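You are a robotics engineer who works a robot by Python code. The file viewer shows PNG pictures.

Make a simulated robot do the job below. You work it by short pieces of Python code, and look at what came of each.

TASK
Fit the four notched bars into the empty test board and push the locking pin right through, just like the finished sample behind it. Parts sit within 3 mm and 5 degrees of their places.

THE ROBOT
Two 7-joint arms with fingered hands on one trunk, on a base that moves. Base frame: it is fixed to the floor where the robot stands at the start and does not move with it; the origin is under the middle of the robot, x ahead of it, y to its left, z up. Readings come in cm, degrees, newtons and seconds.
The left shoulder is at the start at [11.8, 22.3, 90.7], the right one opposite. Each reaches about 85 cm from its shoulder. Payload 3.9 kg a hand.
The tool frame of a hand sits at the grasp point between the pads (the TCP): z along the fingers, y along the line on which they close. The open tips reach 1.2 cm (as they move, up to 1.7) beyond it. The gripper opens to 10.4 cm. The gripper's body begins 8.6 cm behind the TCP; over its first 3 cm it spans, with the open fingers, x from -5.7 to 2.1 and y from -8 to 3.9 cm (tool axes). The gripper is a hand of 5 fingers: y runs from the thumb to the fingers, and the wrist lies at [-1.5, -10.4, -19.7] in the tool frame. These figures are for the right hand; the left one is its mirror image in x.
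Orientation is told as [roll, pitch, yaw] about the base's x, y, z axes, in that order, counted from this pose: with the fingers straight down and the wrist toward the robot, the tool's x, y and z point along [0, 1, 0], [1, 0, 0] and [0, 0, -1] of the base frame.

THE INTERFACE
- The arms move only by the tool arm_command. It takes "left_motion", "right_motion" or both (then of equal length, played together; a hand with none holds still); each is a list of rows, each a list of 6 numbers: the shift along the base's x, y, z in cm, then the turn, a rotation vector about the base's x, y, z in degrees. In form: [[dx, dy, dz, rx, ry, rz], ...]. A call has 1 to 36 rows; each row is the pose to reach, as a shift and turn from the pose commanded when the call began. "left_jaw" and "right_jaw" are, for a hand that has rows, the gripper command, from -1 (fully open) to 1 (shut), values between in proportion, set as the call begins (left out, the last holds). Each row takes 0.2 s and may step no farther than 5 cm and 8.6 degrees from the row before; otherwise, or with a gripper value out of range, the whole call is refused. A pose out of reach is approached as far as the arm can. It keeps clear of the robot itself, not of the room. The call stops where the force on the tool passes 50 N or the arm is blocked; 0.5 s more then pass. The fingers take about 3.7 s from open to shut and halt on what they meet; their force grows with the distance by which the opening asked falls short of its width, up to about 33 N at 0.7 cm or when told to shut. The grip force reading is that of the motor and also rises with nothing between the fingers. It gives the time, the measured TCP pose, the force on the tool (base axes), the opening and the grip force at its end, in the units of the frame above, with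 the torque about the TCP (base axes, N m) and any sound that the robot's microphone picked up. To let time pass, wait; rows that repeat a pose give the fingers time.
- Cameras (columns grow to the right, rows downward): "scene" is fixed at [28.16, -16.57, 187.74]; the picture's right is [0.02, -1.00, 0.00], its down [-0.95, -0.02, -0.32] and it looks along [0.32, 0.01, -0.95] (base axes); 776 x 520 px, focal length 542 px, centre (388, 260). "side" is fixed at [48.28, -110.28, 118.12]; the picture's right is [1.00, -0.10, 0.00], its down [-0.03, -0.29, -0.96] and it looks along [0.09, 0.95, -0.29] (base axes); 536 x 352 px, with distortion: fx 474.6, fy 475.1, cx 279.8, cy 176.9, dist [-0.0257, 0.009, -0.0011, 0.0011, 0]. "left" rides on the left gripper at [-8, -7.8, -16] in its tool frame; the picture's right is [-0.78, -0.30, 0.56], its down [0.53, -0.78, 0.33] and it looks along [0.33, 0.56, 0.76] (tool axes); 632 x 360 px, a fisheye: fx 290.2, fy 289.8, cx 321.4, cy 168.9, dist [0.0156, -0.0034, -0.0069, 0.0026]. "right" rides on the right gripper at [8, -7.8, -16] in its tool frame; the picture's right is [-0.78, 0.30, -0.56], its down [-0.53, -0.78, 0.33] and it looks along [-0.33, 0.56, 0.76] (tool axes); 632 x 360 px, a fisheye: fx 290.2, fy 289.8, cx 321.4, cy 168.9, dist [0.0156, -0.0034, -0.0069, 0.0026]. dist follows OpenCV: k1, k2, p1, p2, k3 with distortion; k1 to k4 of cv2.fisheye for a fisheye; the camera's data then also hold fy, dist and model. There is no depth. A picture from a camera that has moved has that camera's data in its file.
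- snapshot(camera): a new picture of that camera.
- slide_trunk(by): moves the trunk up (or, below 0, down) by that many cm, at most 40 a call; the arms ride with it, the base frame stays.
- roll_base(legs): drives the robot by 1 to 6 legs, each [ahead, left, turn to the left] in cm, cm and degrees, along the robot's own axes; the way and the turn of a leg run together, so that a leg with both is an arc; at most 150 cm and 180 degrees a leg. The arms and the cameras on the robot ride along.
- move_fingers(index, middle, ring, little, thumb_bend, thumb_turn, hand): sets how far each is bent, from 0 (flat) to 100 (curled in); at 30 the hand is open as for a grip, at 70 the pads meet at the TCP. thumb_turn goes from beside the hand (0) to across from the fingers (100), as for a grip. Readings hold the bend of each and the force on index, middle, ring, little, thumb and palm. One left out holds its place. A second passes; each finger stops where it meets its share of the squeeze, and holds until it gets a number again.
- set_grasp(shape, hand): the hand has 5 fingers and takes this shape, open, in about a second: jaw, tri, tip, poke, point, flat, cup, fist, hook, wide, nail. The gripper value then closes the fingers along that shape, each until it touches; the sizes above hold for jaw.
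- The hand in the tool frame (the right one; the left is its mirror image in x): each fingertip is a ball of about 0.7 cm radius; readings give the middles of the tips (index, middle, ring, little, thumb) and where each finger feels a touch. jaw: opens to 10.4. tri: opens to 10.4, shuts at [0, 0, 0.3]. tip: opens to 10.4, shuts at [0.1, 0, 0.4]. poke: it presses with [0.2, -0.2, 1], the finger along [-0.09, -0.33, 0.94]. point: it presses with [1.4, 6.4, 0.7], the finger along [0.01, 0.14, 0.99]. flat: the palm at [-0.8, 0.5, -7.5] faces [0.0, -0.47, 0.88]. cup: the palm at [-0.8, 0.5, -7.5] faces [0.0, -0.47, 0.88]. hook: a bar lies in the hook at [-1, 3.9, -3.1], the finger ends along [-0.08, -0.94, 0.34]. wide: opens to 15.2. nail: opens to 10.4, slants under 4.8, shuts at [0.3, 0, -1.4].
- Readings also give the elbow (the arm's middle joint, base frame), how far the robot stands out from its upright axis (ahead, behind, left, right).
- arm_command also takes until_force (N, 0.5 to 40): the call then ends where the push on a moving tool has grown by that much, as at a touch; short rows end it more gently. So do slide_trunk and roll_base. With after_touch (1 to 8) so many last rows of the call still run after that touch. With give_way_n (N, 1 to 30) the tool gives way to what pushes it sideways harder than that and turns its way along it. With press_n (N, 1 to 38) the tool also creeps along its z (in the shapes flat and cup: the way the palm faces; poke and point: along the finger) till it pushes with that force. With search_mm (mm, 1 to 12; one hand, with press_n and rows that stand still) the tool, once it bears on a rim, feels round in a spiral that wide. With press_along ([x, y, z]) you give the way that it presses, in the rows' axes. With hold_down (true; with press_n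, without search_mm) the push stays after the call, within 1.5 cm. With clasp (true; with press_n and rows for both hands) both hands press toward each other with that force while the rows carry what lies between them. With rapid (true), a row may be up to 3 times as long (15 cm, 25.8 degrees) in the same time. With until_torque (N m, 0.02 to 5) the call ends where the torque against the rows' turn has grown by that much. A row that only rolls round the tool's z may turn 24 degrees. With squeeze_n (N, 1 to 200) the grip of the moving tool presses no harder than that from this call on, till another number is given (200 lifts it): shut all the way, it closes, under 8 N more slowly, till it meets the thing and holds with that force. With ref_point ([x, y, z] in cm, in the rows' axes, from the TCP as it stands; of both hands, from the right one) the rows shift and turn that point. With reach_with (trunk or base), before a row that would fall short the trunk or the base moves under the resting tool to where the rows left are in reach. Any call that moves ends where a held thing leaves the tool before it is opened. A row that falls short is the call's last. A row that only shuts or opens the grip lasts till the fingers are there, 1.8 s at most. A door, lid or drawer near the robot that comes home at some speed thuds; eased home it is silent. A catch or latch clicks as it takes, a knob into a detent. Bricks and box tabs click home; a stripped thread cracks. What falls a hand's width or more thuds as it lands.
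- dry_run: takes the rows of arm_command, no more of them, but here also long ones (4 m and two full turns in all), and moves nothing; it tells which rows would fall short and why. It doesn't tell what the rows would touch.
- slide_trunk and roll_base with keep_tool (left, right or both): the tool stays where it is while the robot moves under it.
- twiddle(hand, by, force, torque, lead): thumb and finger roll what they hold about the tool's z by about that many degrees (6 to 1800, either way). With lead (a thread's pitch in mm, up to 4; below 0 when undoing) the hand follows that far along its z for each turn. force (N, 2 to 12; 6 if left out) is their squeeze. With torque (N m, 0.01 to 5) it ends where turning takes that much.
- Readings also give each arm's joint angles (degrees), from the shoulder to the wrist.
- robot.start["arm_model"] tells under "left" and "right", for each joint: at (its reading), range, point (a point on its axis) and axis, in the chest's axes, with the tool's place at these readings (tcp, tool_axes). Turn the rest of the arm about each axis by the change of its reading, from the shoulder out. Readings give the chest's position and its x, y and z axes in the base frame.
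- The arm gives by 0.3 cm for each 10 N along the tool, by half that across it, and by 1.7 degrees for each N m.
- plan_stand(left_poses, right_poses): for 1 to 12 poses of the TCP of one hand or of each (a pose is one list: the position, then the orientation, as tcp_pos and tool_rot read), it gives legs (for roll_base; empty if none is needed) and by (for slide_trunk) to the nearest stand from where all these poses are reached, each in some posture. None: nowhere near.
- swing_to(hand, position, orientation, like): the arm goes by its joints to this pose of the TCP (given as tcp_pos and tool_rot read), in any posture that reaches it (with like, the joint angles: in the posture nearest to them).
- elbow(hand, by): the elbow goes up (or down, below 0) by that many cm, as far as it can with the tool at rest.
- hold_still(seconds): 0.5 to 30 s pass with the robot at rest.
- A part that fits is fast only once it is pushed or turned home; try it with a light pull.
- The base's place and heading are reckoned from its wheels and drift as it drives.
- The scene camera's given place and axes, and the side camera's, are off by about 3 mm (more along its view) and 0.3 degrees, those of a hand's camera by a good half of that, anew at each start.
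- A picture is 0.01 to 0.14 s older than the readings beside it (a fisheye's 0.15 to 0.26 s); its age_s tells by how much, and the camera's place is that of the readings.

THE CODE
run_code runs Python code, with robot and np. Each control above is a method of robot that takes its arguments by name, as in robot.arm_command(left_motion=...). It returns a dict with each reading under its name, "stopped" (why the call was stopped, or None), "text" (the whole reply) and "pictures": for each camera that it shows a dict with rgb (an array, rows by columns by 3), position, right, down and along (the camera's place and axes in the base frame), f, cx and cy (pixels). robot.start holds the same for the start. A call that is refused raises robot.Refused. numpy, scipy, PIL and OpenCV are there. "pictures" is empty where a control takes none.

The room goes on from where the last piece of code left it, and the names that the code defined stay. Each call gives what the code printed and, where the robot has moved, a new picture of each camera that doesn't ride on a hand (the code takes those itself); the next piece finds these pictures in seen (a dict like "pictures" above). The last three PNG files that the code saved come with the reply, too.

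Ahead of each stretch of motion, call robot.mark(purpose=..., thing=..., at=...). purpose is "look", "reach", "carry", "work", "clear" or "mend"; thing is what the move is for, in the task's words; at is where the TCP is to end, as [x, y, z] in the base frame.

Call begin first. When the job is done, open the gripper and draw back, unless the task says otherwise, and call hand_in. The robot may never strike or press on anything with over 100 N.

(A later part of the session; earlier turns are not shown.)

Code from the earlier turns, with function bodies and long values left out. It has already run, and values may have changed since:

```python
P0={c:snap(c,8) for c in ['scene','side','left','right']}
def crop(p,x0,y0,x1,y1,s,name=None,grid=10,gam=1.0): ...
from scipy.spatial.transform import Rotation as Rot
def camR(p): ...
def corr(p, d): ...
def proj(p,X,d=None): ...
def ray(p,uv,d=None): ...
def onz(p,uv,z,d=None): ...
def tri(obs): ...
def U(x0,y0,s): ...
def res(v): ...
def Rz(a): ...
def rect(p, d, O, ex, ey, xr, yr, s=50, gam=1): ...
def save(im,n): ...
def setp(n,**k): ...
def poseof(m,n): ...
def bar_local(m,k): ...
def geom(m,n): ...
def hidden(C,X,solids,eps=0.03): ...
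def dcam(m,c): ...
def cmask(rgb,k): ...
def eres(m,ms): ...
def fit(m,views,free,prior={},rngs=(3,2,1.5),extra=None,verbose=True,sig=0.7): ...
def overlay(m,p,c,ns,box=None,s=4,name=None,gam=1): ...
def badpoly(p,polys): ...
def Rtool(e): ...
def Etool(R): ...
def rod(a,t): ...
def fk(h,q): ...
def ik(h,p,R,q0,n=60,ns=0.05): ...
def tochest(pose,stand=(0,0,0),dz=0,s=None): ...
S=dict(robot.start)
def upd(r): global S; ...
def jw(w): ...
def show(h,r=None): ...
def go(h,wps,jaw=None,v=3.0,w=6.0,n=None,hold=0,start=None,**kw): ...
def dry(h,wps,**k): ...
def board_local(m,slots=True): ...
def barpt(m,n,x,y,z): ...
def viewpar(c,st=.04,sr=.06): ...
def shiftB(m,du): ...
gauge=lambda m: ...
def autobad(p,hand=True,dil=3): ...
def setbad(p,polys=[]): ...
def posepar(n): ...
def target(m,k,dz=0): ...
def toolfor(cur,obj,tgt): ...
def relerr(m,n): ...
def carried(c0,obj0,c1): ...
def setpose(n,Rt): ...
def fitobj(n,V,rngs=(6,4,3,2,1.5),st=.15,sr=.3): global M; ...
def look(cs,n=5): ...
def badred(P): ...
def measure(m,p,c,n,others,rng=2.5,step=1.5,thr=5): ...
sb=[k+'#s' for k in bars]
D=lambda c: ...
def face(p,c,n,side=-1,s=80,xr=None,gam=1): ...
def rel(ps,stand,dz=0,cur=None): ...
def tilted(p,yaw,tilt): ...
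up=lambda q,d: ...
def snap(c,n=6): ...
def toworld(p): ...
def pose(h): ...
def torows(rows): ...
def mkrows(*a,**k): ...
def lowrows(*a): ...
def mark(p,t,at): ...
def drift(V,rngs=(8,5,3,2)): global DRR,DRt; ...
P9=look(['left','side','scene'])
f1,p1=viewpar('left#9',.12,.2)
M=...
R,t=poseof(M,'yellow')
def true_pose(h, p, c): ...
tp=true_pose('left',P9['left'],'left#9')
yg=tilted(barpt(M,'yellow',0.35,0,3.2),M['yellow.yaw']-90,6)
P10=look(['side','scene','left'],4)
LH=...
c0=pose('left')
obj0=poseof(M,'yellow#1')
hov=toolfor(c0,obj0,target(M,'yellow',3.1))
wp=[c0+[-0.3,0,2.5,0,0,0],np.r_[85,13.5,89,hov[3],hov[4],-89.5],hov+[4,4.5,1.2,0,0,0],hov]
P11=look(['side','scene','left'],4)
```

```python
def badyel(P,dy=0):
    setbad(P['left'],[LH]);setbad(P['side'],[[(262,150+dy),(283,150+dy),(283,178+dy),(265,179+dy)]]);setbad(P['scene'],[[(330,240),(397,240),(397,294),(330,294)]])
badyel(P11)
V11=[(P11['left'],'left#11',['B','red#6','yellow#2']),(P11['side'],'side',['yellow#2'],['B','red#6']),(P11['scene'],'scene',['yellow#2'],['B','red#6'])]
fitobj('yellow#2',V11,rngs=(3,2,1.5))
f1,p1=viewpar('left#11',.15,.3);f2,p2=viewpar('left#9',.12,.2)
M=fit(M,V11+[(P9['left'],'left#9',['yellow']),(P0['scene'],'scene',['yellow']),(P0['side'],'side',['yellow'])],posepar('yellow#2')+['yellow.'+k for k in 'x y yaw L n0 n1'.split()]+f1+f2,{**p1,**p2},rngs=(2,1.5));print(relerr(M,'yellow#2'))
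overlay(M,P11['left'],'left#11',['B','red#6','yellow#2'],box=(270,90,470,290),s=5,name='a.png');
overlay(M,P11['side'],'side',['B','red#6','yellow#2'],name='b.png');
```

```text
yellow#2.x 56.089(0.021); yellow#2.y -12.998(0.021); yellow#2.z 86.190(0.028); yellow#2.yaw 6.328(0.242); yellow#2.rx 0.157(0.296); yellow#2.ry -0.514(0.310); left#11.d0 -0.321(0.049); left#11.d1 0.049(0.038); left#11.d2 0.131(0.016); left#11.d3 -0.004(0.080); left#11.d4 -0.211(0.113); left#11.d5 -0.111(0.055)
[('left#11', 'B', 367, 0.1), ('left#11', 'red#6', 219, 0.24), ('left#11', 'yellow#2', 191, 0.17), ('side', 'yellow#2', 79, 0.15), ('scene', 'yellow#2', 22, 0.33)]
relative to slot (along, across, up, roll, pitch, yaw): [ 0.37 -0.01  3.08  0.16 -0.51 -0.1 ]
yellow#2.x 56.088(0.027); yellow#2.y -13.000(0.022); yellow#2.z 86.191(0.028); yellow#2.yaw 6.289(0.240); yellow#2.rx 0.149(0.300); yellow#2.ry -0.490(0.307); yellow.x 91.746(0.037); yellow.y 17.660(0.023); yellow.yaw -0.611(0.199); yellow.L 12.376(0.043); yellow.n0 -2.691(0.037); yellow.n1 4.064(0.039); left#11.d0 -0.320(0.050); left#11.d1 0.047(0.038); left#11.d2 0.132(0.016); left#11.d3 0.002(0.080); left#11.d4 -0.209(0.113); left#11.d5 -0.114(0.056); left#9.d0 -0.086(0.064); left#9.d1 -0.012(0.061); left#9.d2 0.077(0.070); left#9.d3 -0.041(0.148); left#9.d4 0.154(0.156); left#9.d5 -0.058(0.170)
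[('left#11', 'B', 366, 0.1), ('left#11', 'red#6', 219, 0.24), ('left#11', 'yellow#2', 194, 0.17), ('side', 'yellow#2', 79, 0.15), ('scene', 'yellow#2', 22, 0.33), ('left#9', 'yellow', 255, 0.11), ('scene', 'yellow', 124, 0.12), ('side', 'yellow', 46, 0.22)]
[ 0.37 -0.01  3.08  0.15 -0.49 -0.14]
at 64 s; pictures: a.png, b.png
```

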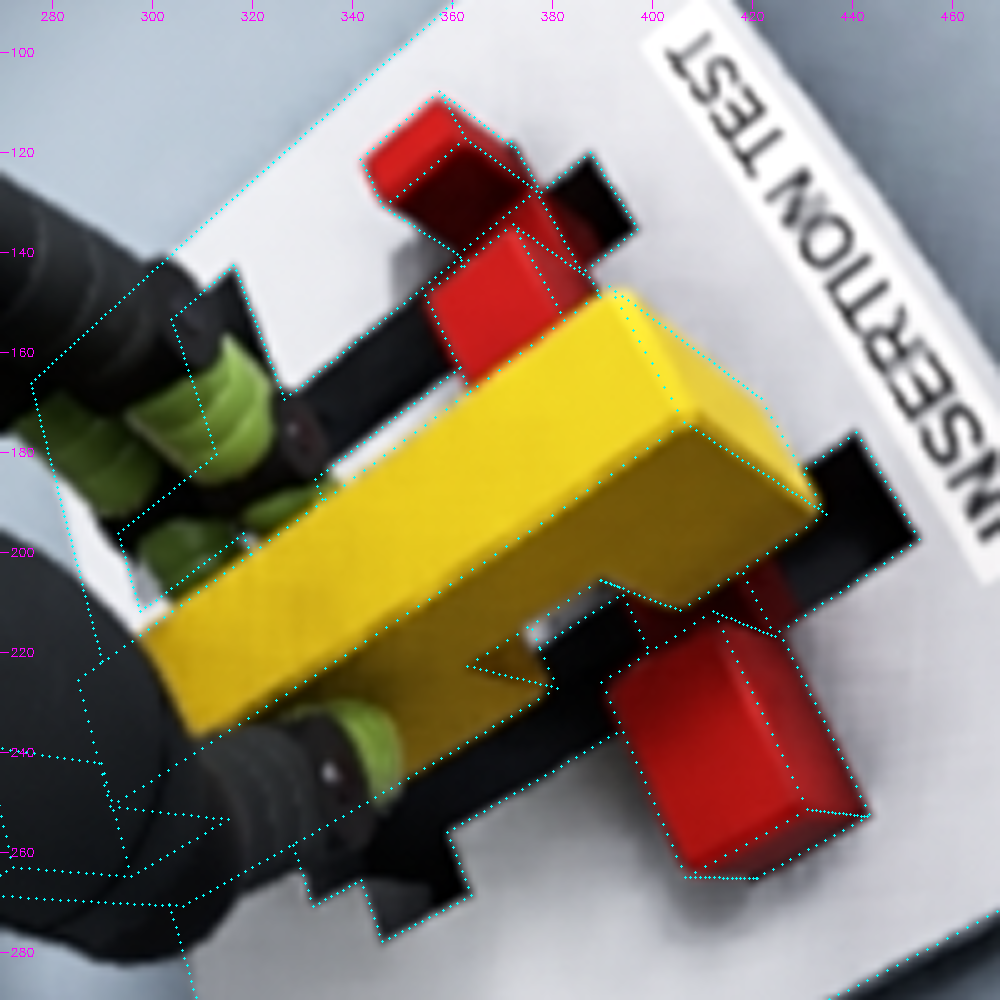

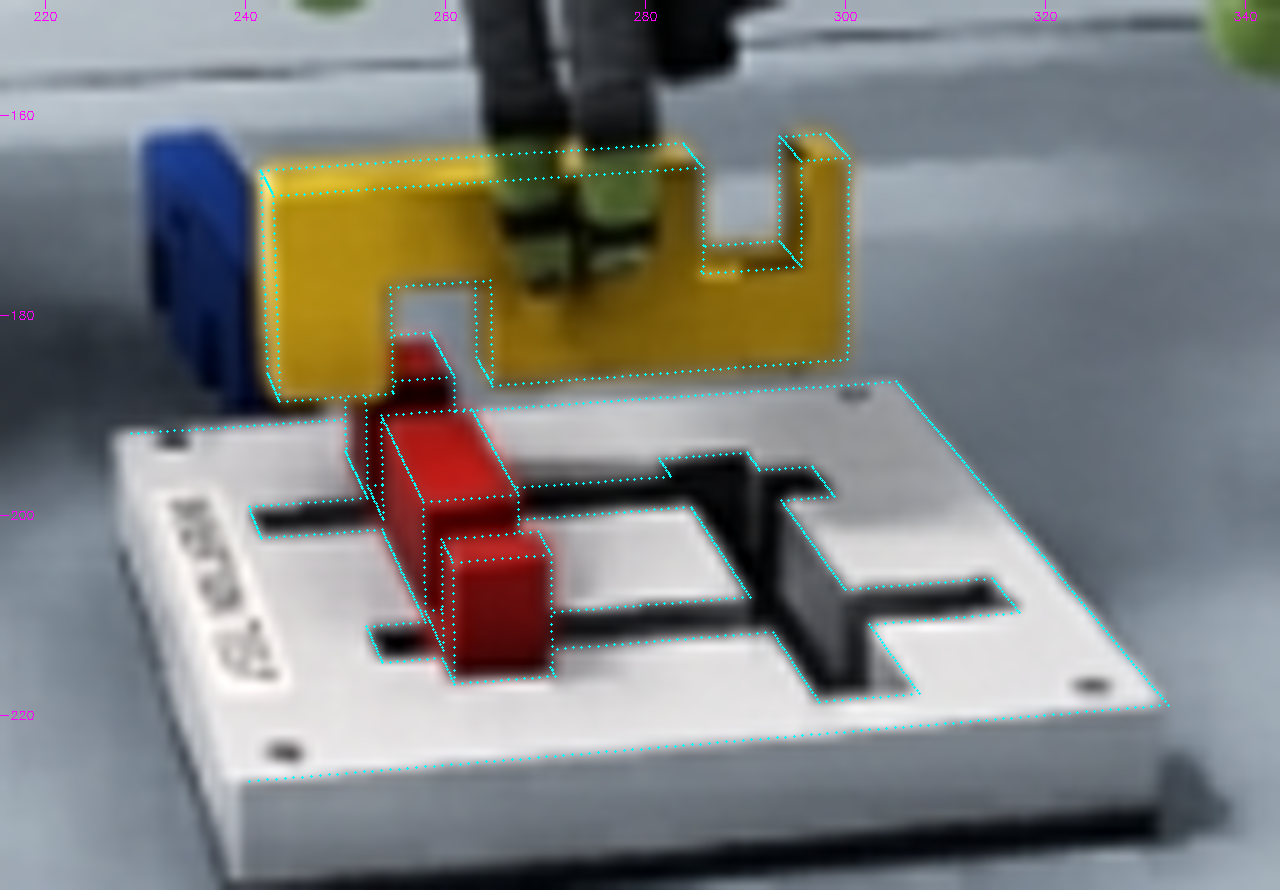

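```python
c0=pose('left');obj0=poseof(M,'yellow#2')
q=toolfor(c0,obj0,target(M,'yellow',0.55))
r=go('left',[q],v=1.0,hold=1);print(S['left_fingertips'])
P12=look(['side','scene','left'],4);badyel(P12,11)
setpose('yellow#3',carried(c0,obj0,pose('left')));print('predicted',relerr(M,'yellow#3'))
for i in range(6): M['left#12.d%d'%i]=M['left#11.d%d'%i]
V12=[(P12['left'],'left#12',['B','red#6','yellow#3']),(P12['side'],'side',['yellow#3'],['B','red#6']),(P12['scene'],'scene',['yellow#3'],['B','red#6'])]
fitobj('yellow#3',V12,rngs=(3,2,1.5))
overlay(M,P12['left'],'left#12',['B','red#6','yellow#3'],box=(270,70,470,280),s=5,name='a.png');
overlay(M,P12['side'],'side',['B','red#6','yellow#3'],name='b.png');
```

```text
stopped: None | t 67.7 | pos [55.77, -13.36, 86.92] rot [7.1, -1.0, -83.9] F [0.5, 0.3, -0.5] T [0.03, 0.01, 0.01] w 1.3 gf 20.3 ff [9.8, 8.1, 0.1, 0.0, 18.2, 0.0]
[[-0.93, 1.35, 0.46], [0.95, 1.34, 0.24], [2.54, -0.49, -6.52], [3.68, -0.48, -7.0], [0.1, -1.61, 0.29]]
predicted [ 0.01  0.21  0.63  0.34  0.11 -0.36]
yellow#3.x 55.701(0.020); yellow#3.y -12.904(0.045); yellow#3.z 83.656(0.026); yellow#3.yaw 4.938(0.236); yellow#3.rx 0.681(0.518); yellow#3.ry -0.046(0.270); left#12.d0 -0.252(0.045); left#12.d1 0.177(0.034); left#12.d2 0.106(0.014); left#12.d3 0.060(0.080); left#12.d4 -0.037(0.113); left#12.d5 -0.029(0.053)
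[('left#12', 'B', 309, 0.1), ('left#12', 'red#6', 238, 0.21), ('left#12', 'yellow#3', 168, 0.19), ('side', 'yellow#3', 63, 0.22), ('scene', 'yellow#3', 33, 0.1)]
relative to slot (along, across, up, roll, pitch, yaw): [-0.01  0.13  0.54  0.68 -0.05 -1.5 ]
at 71 s; pictures: scene, side, a.png, b.png
```

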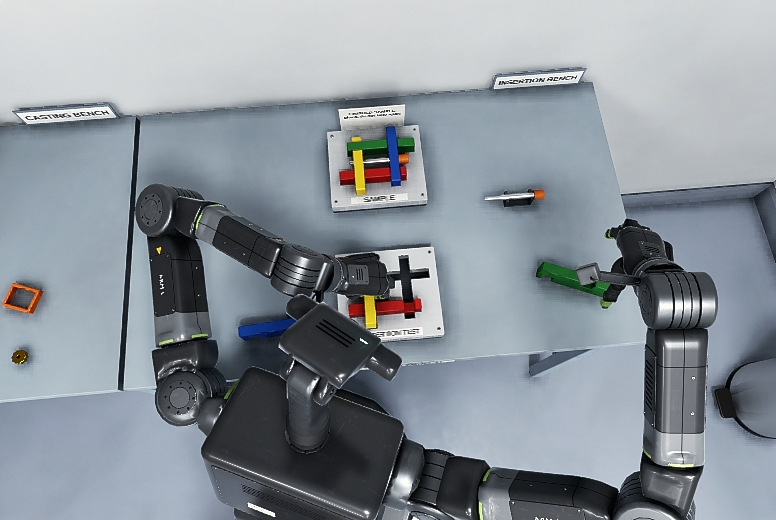

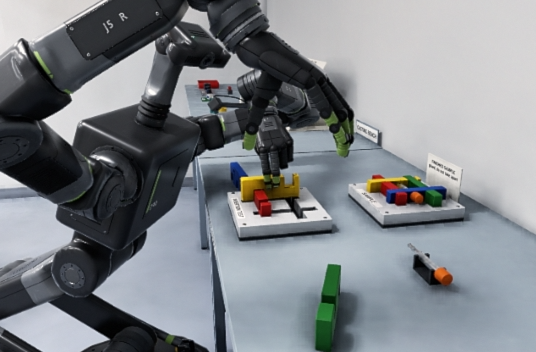

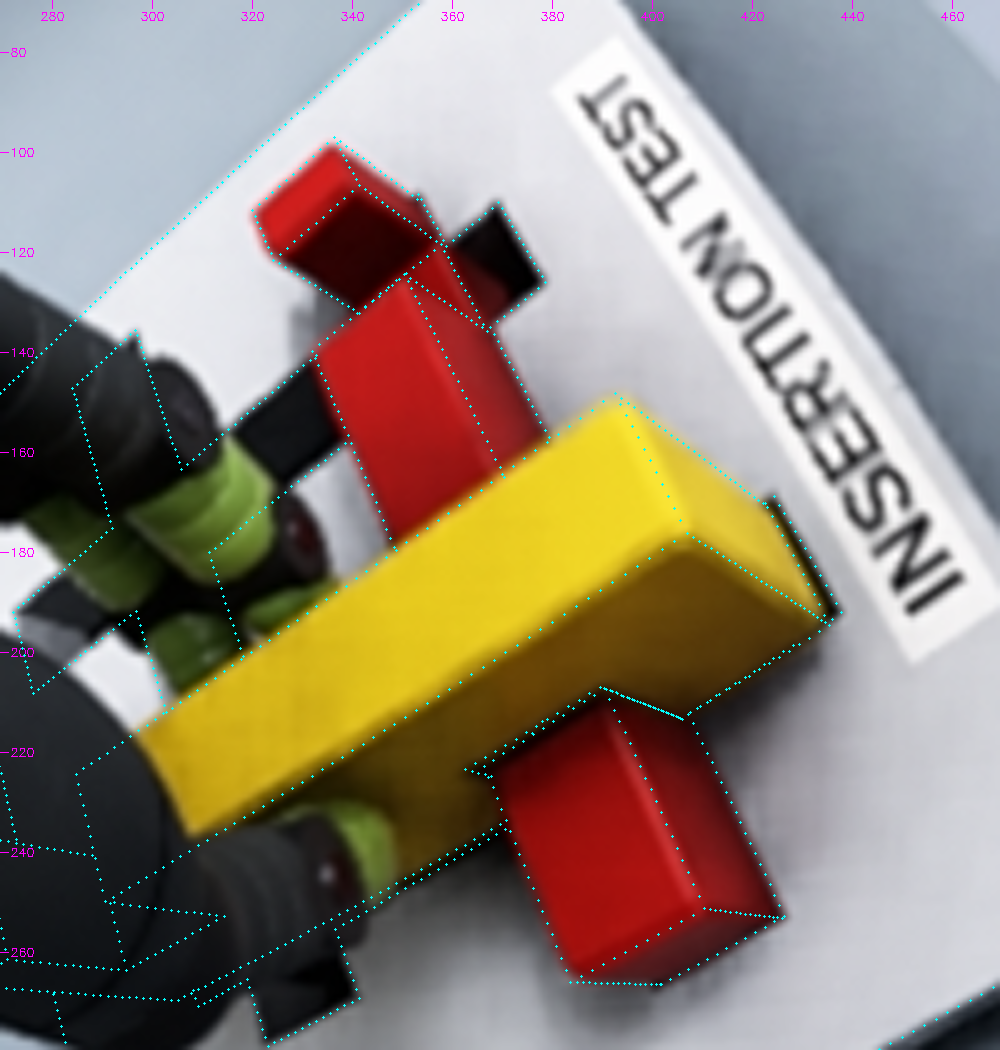

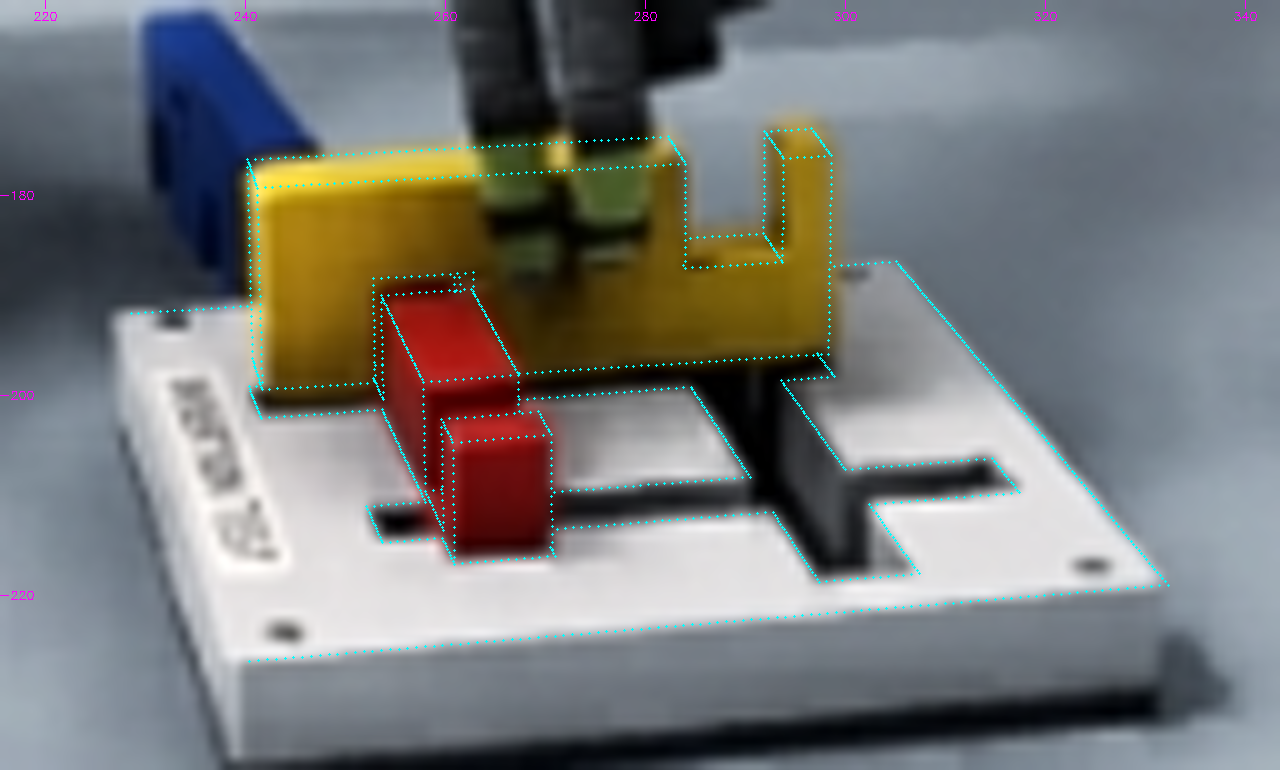

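```python
seq=[]
for i in range(6):
    a=snap('left',1);tips=S['left_fingertips'];b=snap('side',1);seq.append((a,b));print(S.get('clock'),a['age_s'],tips)
print(robot.snapshot(camera='side').keys())
for a,b in seq:
    a['bad']=P12['left']['bad'];b['bad']=P12['side']['bad']
    m=fit(M,[(a,'left#12',['yellow#3'],['B','red#6']),(b,'side',['yellow#3'],['B','red#6'])],posepar('yellow#3'),rngs=(3,2,1.5),verbose=False);print(relerr(m,'yellow#3'))
save(np.vstack([np.hstack([crop(seq[3*j+i][1],232,165,308,210,6,grid=0) for i in range(3)]) for j in range(2)]),'a.png')
```

```text
67.7 0.238 [[-0.93, 1.35, 0.46], [0.95, 1.34, 0.24], [2.54, -0.49, -6.52], [3.68, -0.48, -7.0], [0.1, -1.61, 0.29]]
67.7 0.238 [[-0.93, 1.35, 0.46], [0.95, 1.34, 0.24], [2.54, -0.49, -6.52], [3.68, -0.48, -7.0], [0.1, -1.61, 0.29]]
67.7 0.225 [[-0.93, 1.35, 0.46], [0.95, 1.34, 0.24], [2.54, -0.49, -6.52], [3.68, -0.48, -7.0], [0.1, -1.61, 0.29]]
67.7 0.245 [[-0.93, 1.35, 0.46], [0.95, 1.34, 0.24], [2.54, -0.49, -6.52], [3.68, -0.48, -7.0], [0.1, -1.61, 0.29]]
67.7 0.245 [[-0.93, 1.35, 0.46], [0.95, 1.34, 0.24], [2.54, -0.49, -6.52], [3.68, -0.48, -7.0], [0.1, -1.61, 0.29]]
67.7 0.222 [[-0.93, 1.35, 0.46], [0.95, 1.34, 0.24], [2.54, -0.49, -6.52], [3.68, -0.48, -7.0], [0.1, -1.61, 0.29]]
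dict_keys(['stopped', 'text', 'taken', 'pictures'])
[-0.05  0.09  0.57  0.19  0.31 -1.27]
[-0.06  0.15  0.62  0.52  0.21 -1.25]
[-0.01  0.01  0.54 -0.91 -0.67  0.87]
[-0.02  0.01  0.53 -0.86 -0.47  0.77]
[-0.01  0.09  0.57  0.07 -0.03 -0.21]
[-0.02  0.09  0.57  0.09  0.09 -0.28]
at 77 s; pictures: a.png
```

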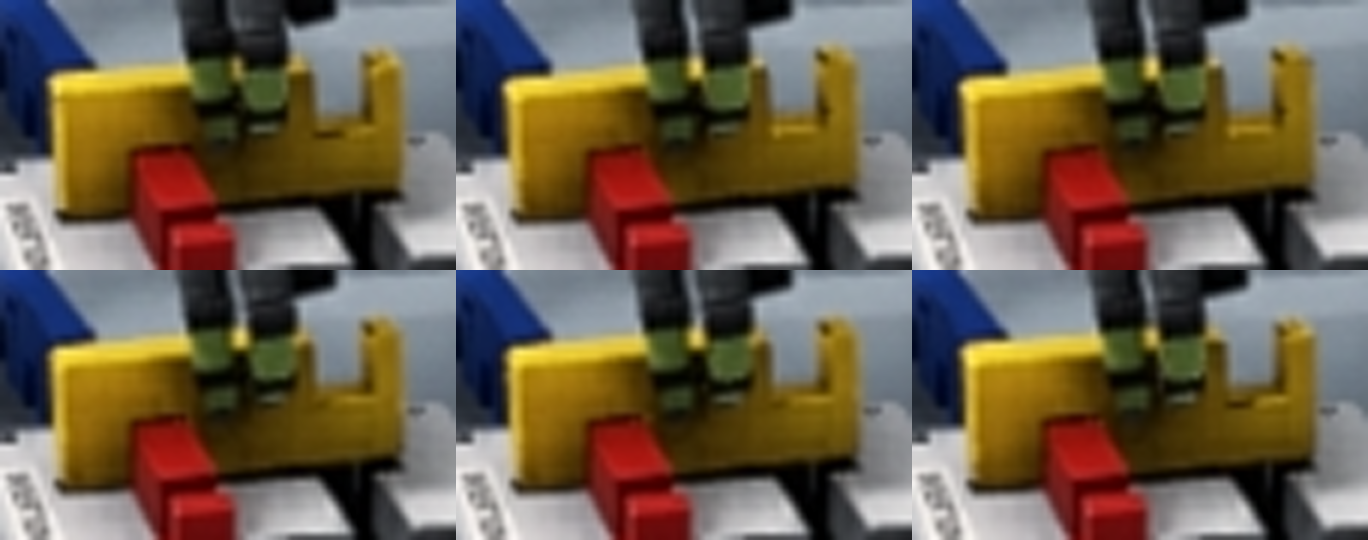

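```python
def fromrel(k,e):
    Rt,tt=target(M,k);return Rt@Rot.from_rotvec(e[3:],degrees=True).as_matrix(),tt+Rt@np.array(e[:3])
c0=pose('left');obj0=fromrel('yellow',[-0.02,0.07,0.57,-0.1,-0.1,-0.2])
rows=lowrows('left',c0,obj0,'yellow',[.4,.25,.1,-.05,-.2,-.4,-.65,-0.95,-1.25,-1.55,-1.8,-1.95,-2.1,-2.2])
r=upd(robot.arm_command(left_motion=rows,until_force=5));show('left');print(S['left_touch'],S['left_fingertips'])
P13={c:snap(c,1) for c in ['left','side','scene']}
setpose('yellow#4',carried(c0,obj0,pose('left')));print('predicted',relerr(M,'yellow#4'))
overlay(M,P13['left'],'left#12',['B','red#6','yellow#4'],box=(250,60,470,280),s=5,name='a.png');
overlay(M,P13['side'],'side',['B','red#6','yellow#4'],name='b.png');
```

```text
stopped: None | t 81.8 | pos [55.6, -13.48, 84.38] rot [7.0, -1.2, -83.4] F [1.8, 1.3, 2.4] T [-0.02, 0.02, 0.01] w 1.41 gf 20.5 ff [11.4, 7.4, 0.1, 0.0, 18.9, 0.0]
[[-0.76, 0.95, 0.36], [0.87, 0.9, 0.41], None, None, [0.01, -1.07, 0.33]] [[-0.93, 1.35, 0.46], [0.95, 1.34, 0.24], [2.54, -0.49, -6.52], [3.68, -0.48, -7.0], [0.03, -1.6, 0.25]]
predicted [-0.21 -0.05 -1.97 -0.3  -0.    0.3 ]
at 83 s; pictures: scene, side, a.png, b.png
```

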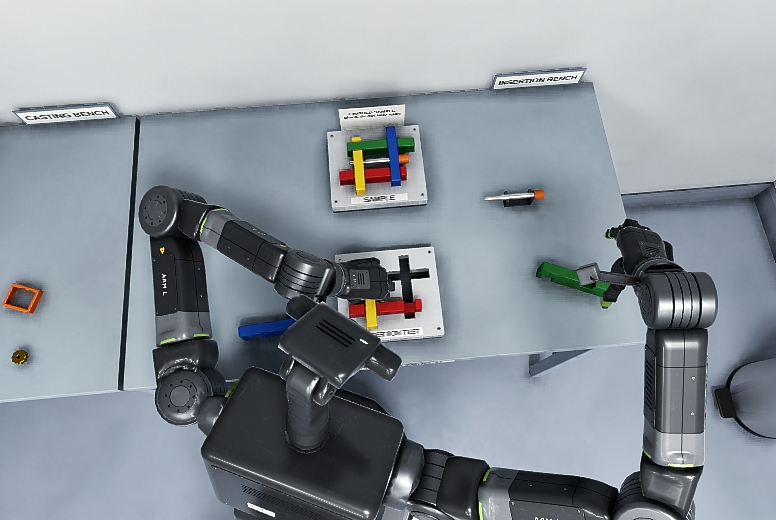

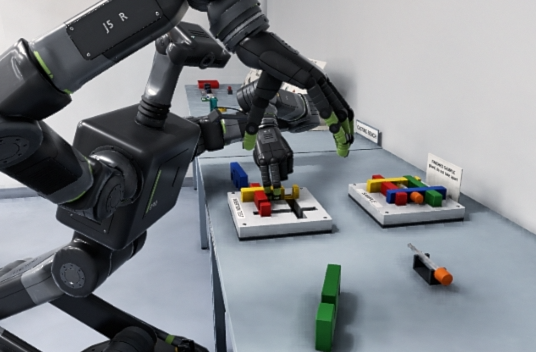

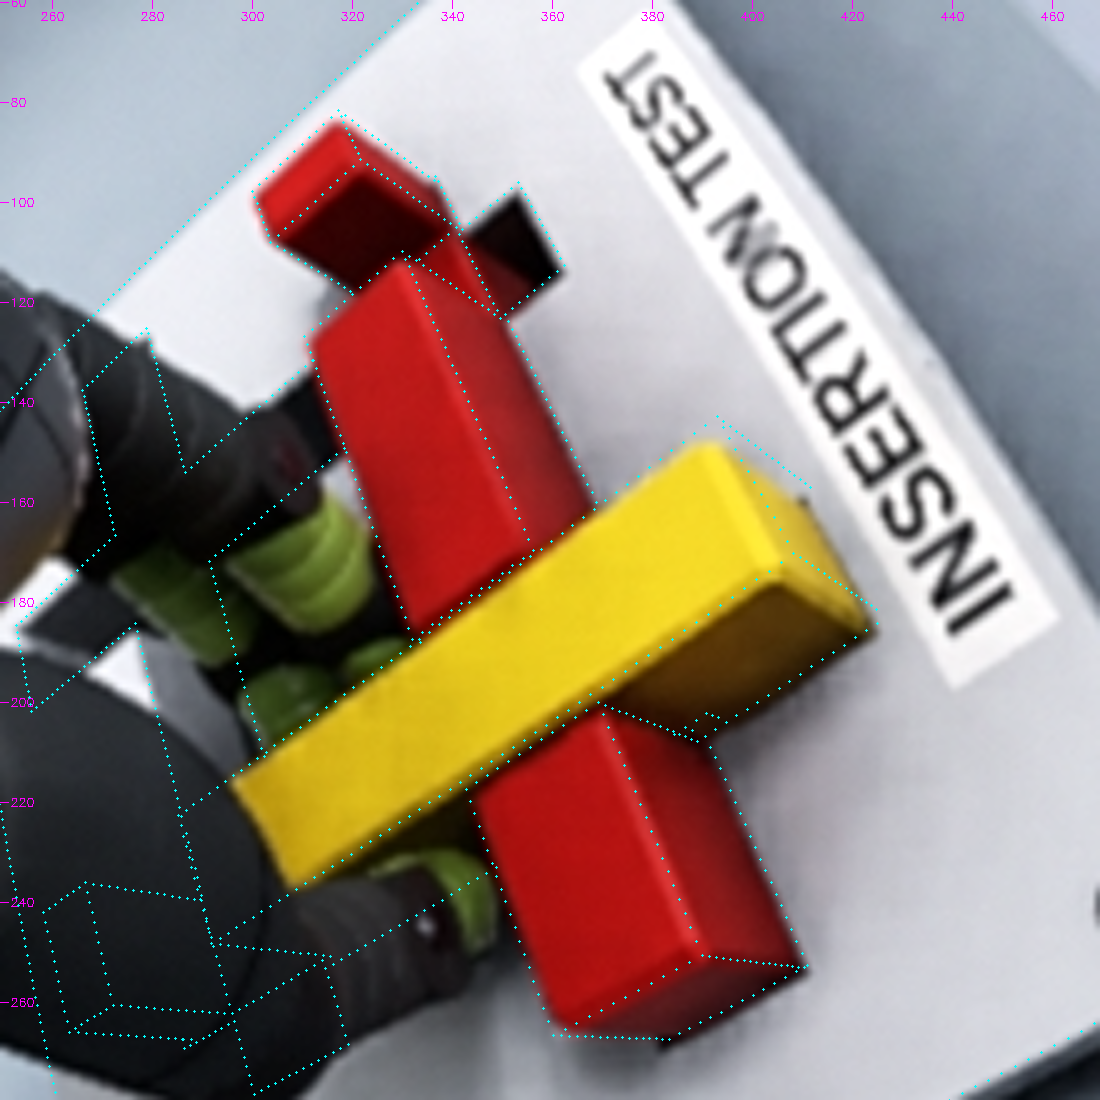

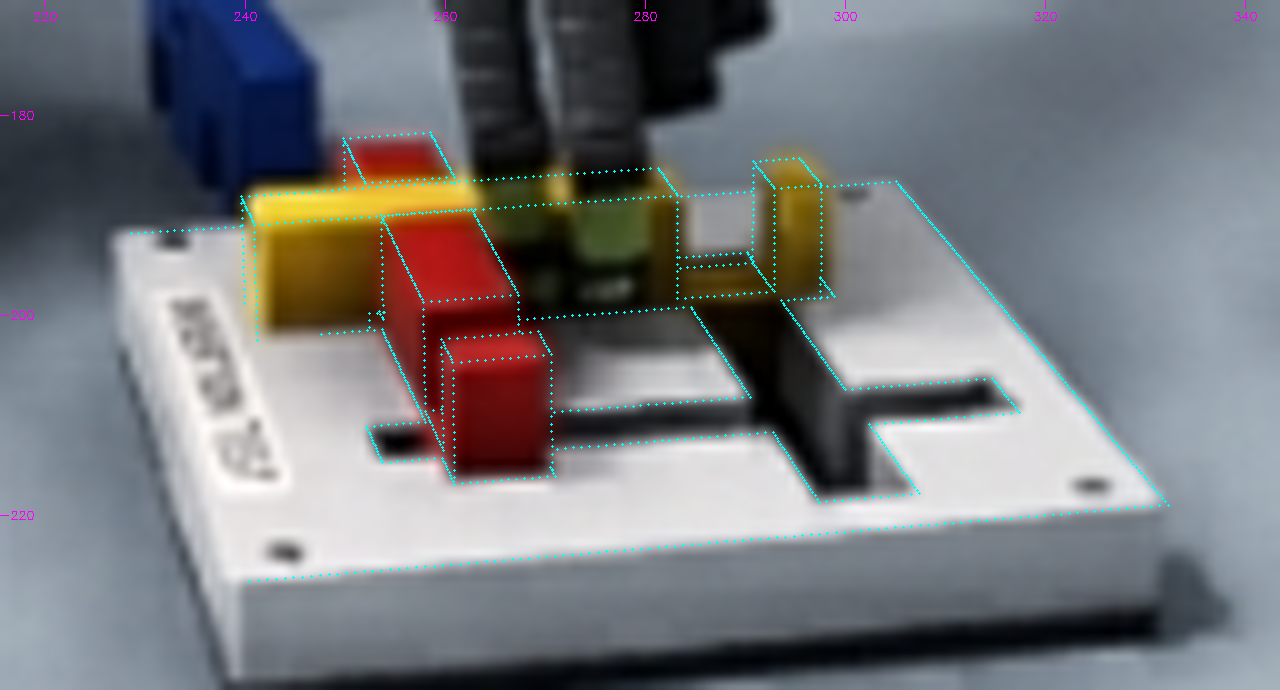

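```python
lpark=np.array([64,17,102,0,0,-80.])
mark('clear','yellow bar',lpark)
r=upd(robot.arm_command(left_motion=[[0.1,0,0.15,0,0,0]]*3,left_jaw=jw(3.6)));show('left');print(S['left_fingertips'])
if max(S['left_finger forces'])<1:
    wp=[pose('left')+[0.2,0,3.2,0,0,0],pose('left')+[1.2,3,7.5,-1,0,0],lpark];print(dry('left',wp))
    r=go('left',wp)
    P14=look(['side','scene','left','right'],3)
    setpose('yellow#4',target(M,'yellow',-1.97));setbad(P14['left'])
    V14=[(P14['left'],'left#14',['B','red#6','yellow#4']),(P14['side'],'side',['yellow#4'],['B','red#6']),(P14['scene'],'scene',['yellow#4'],['B','red#6'])]
    fitobj('yellow#4',V14,rngs=(3,2,1.5))
    overlay(M,P14['left'],'left#14',['B','red#6','yellow#4','blue'],name='a.png');
    gg=tilted(barpt(M,'green',0.4,0,3.35),M['green.yaw']-90,0);gp=toolfor(gg,poseof(M,'green'),target(M,'green',-2));print(gg,gp)
    print(dry('right',[up(gg,5),gg,up(gg,7),up(gp,6),gp],n=36))
```

```text
stopped: None | t 84.6 | pos [55.76, -13.52, 84.32] rot [7.2, -1.1, -83.4] F [-0.2, -0.2, 0.4] T [0.04, -0.03, 0.02] w 3.07 gf 0.0 ff [0.0, 0.0, 0.0, 0.0, 0.0, 0.0]
[[-1.04, 2.18, 0.4], [0.89, 2.34, 0.39], [2.55, -0.59, -6.26], [3.7, -0.76, -6.81], [-0.02, -2.61, 0.28]]
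every row is in reach
left fingertips at the last pose, as now bent (base frame): [[63.6, 13.7, 101.6], [65.4, 14.0, 101.6], [66.5, 17.4, 107.9], [67.6, 17.7, 108.5], [63.7, 18.9, 101.7]]
stopped: None | t 89.9 | pos [64.17, 16.16, 101.93] rot [-0.3, -0.4, -80.4] F [0.5, 0.2, 0.6] T [0.0, -0.03, 0.0] w 3.62 gf 0.0 ff [0.0, 0.1, 0.0, 0.1, 0.1, 0.0]
yellow#4.x 55.732(0.037); yellow#4.y -12.917(0.074); yellow#4.z 81.112(0.023); yellow#4.yaw 5.992(0.365); yellow#4.rx 1.782(1.010); yellow#4.ry 0.638(0.380); left#14.d0 -0.101(0.113); left#14.d1 -0.140(0.087); left#14.d2 0.038(0.093); left#14.d3 0.108(0.110); left#14.d4 0.005(0.130); left#14.d5 0.088(0.108)
[('left#14', 'B', 272, 0.11), ('left#14', 'red#6', 60, 0.18), ('left#14', 'yellow#4', 96, 0.18), ('side', 'yellow#4', 72, 0.17), ('scene', 'yellow#4', 82, 0.19)]
relative to slot (along, across, up, roll, pitch, yaw): [ 0.02  0.11 -2.    1.78  0.63 -0.45]
[ 60.65 -53.89  83.63   0.     0.   -16.78] [ 60.31 -17.22  84.46   0.     0.     6.43]
every row is in reach
right fingertips at the last pose, as now bent (base frame): [[65.9, -16.7, 84.1], [66.1, -18.4, 84.0], [66.3, -20.1, 84.4], [66.3, -21.6, 86.3], [54.3, -18.5, 84.3]]
at 95 s; pictures: scene, side, a.png
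```

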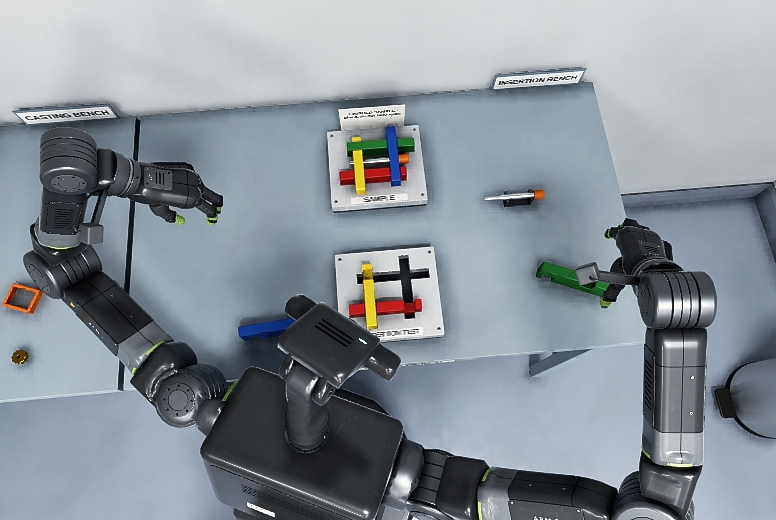

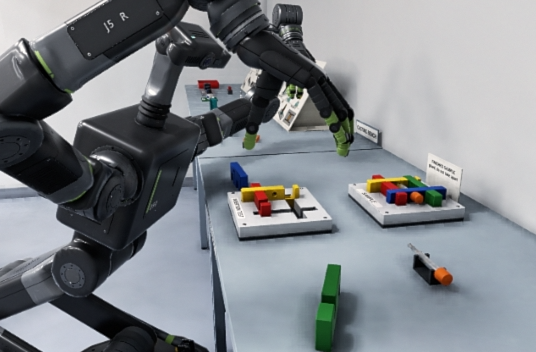

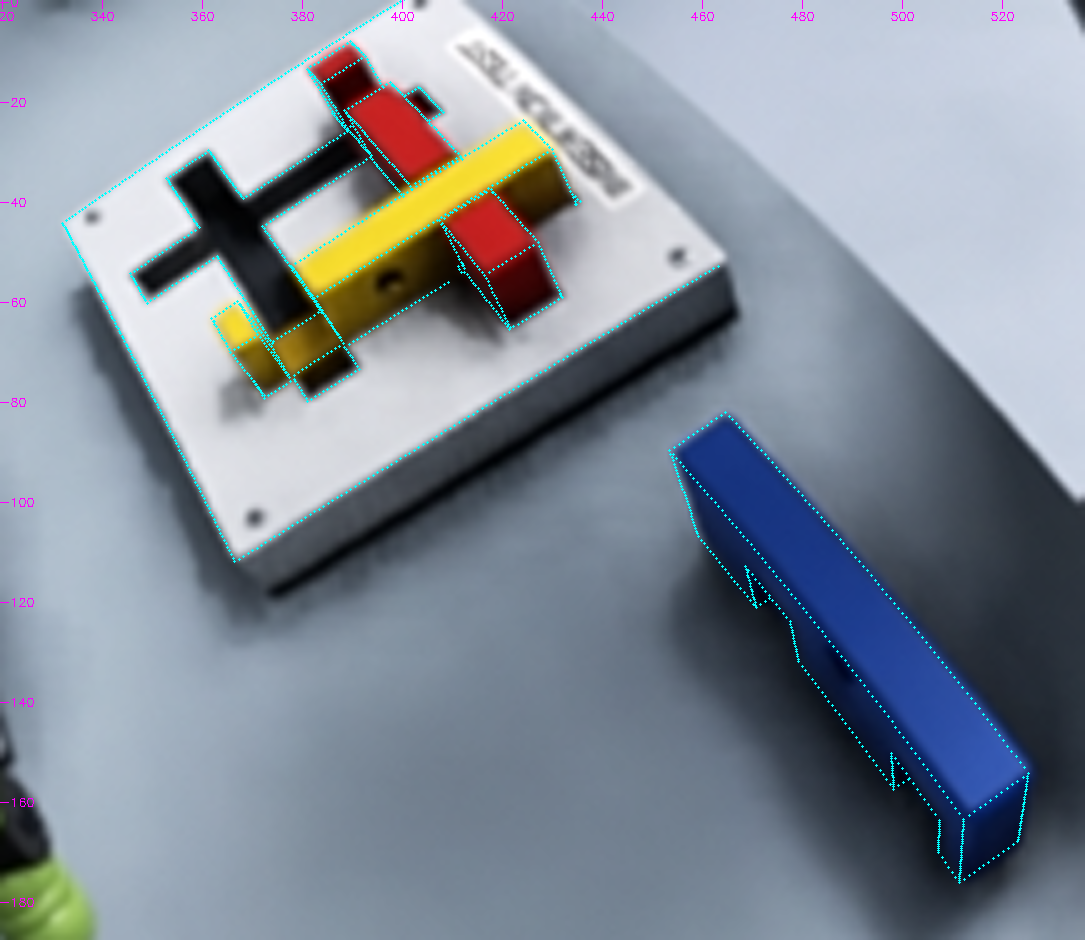

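```python
gg=tilted(barpt(M,'green',0.3,0,3.35),M['green.yaw']-90,0)
mark('reach','green bar',gg)
r=upd(robot.set_grasp(shape='tri',hand='right'));print(S['right_fingertips'])
r=go('right',[gg+[-0.5,0.2,8,0,0,0],up(gg,4.5)],jaw=jw(4.5),v=2.2,hold=1);print(S['right_fingertips'])
P15=look(['right'],3)
overlay(M,P15['right'],'right',['B','green'],box=(0,0,632,360),s=2,name='a.png');
crop(P15['right'],160,10,330,110,8,'b.png')
```

```text
[[0.89, 5.79, 0.26], [-0.88, 5.9, 0.33], [-2.57, -0.64, -5.26], [-3.7, -0.92, -5.36], [-0.03, -5.94, 0.17]]
stopped: None | t 99.2 | pos [60.06, -54.62, 88.11] rot [0.0, -0.1, -17.2] F [0.5, -0.1, -0.3] T [0.0, -0.01, 0.05] w 4.55 gf 0.1 ff [0.0, 0.1, 0.0, 0.0, 0.0, 0.0]
[[0.91, 3.0, 0.37], [-0.82, 2.91, 0.43], [-2.48, -0.73, -5.47], [-3.71, -0.7, -6.22], [0.0, -2.9, 0.27]]
at 99 s; pictures: scene, side, a.png, b.png
```

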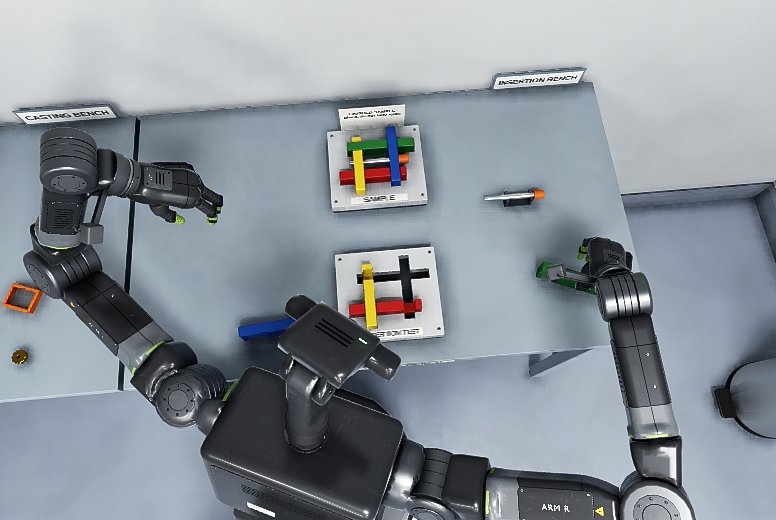

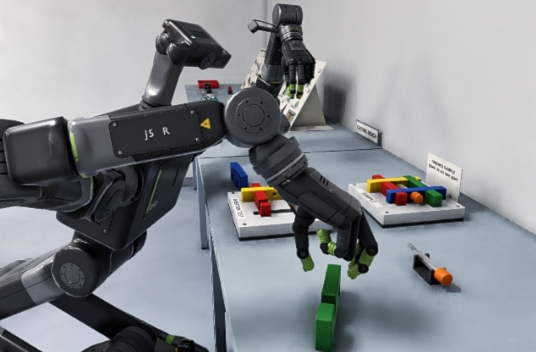

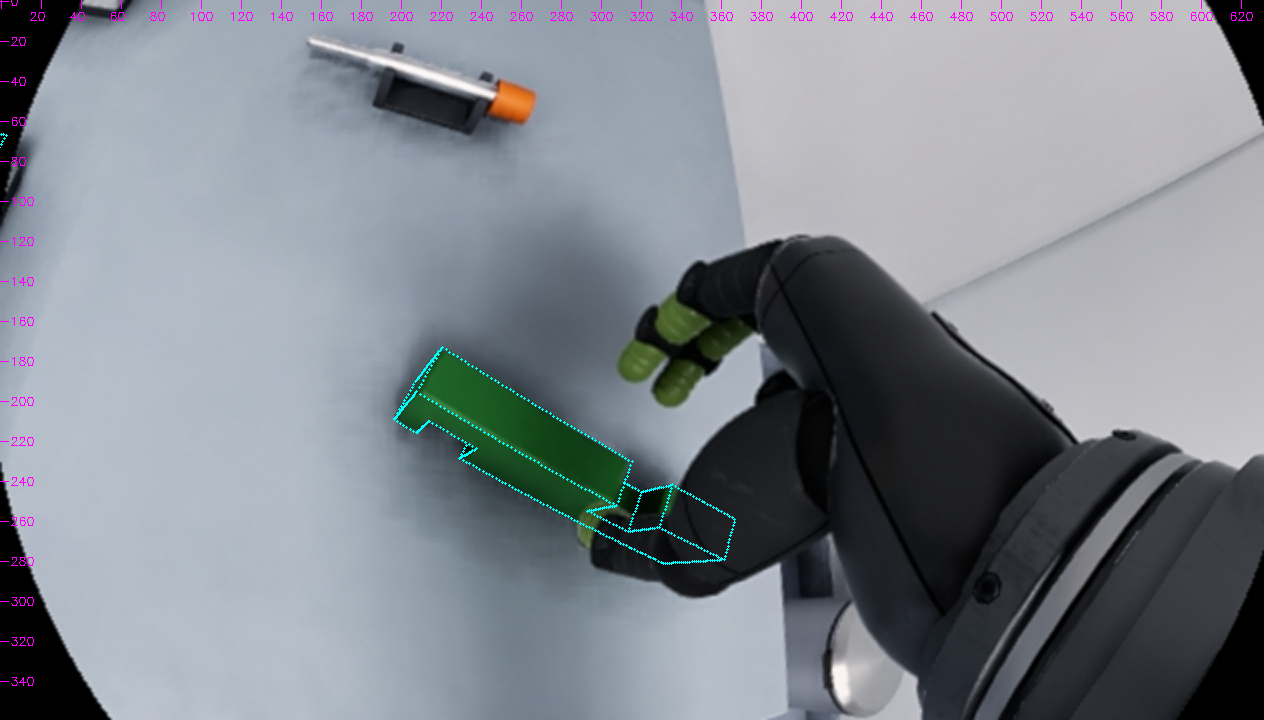

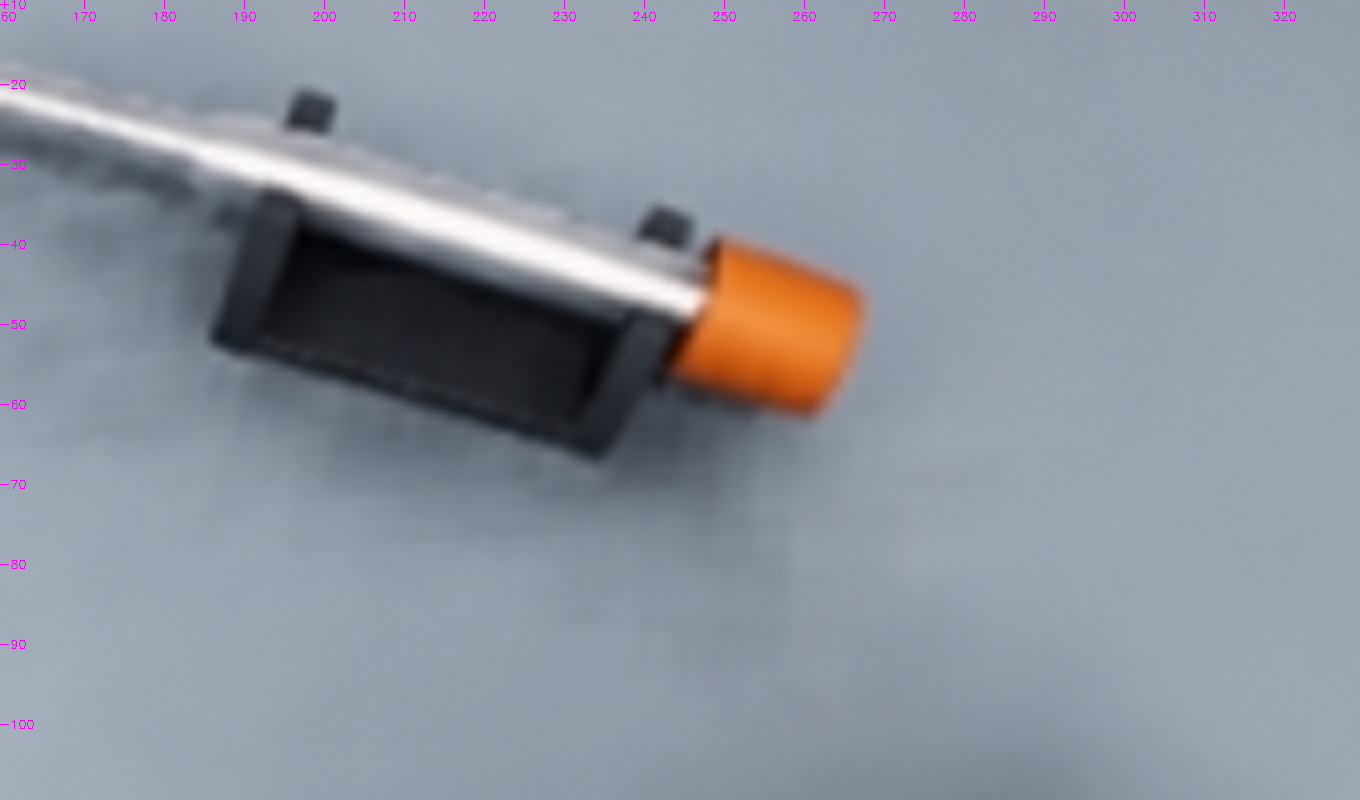

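```python
setbad(P15['right'],[[(286,250),(310,246),(318,255),(345,235),(350,300),(286,290)]])
fitobj(None,[(P15['right'],'right#15',['green'])],rngs=(3,2),st=.12,sr=.2)
tp=true_pose('right',P15['right'],'right#15');print(tp,pose('right'))
r=go('right',[gg],v=2,start=tp)
r=upd(robot.arm_command(right_motion=[[0]*6]*4,right_jaw=1,squeeze_n=15));show('right');print(S['right_fingertips'],S['right_touch'])
P16=look(['side','scene','right'],3)
RT=[(632,100),(380,105),(335,145),(305,180),(304,189),(338,214),(342,220),(334,236),(312,231),(298,228),(289,238),(290,252),(305,266),(322,282),(345,288),(372,280),(420,250),(440,360),(632,360)]
setbad(P16['right'],[RT]);setbad(P16['side']);setbad(P16['scene'],[[(556,230),(660,230),(660,320),(548,320),(546,272)]])
setpose('green#1',poseof(M,'green'))
for i in range(6): M['right#16.d%d'%i]=M['right#15.d%d'%i]
fitobj('green#1',[(P16['right'],'right#16',['green#1']),(P16['side'],'side',['green#1']),(P16['scene'],'scene',['green#1'])],rngs=(5,3,2),st=.12,sr=.2)
overlay(M,P16['right'],'right#16',['green#1'],name='a.png');
overlay(M,P16['side'],'side',['green#1'],name='b.png');
```

```text
right#15.d0 -0.025(0.063); right#15.d1 0.060(0.056); right#15.d2 0.033(0.071); right#15.d3 -0.142(0.135); right#15.d4 -0.072(0.155); right#15.d5 0.152(0.114)
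[('right#15', 'green', 234, 0.11)]
[ 60.6  -54.02  88.08  -0.1   -0.2  -16.49] [ 60.59 -53.98  88.11   0.    -0.1  -16.66]
stopped: None | t 100.5 | pos [60.14, -54.44, 83.61] rot [0.1, 0.0, -17.8] F [0.7, 0.1, 0.4] T [0.0, 0.0, 0.03] w 4.55 gf 0.1 ff [0.0, 0.0, 0.1, 0.0, 0.0, 0.0]
stopped: None | t 103.9 | pos [60.13, -54.45, 83.65] rot [0.0, 0.0, -17.7] F [0.7, 1.3, -0.6] T [0.0, 0.01, 0.02] w 1.49 gf 15.4 ff [6.6, 6.9, 0.0, 0.0, 13.5, 0.1]
[[0.8, 1.24, 0.41], [-0.89, 1.23, 0.33], [-2.49, -0.59, -6.5], [-3.68, -0.59, -7.04], [-0.08, -1.68, 0.24]] [[0.75, 0.85, 0.37], [-0.81, 0.82, 0.36], None, None, [0.01, -1.25, 0.29]]
green#1.x 60.394(0.031); green#1.y -54.199(0.080); green#1.z 80.324(0.054); green#1.yaw 71.977(0.195); green#1.rx 0.882(0.288); green#1.ry -0.256(0.300); right#16.d0 0.049(0.088); right#16.d1 0.020(0.065); right#16.d2 -0.016(0.050); right#16.d3 0.019(0.162); right#16.d4 -0.050(0.177); right#16.d5 0.035(0.178)
[('right#16', 'green#1', 233, 0.12), ('side', 'green#1', 73, 0.18), ('scene', 'green#1', 12, 0.44)]
relative to slot (along, across, up, roll, pitch, yaw): [-36.36   4.06  -2.79   0.81  -0.44 -24.45]
at 104 s; pictures: scene, side, a.png, b.png
```

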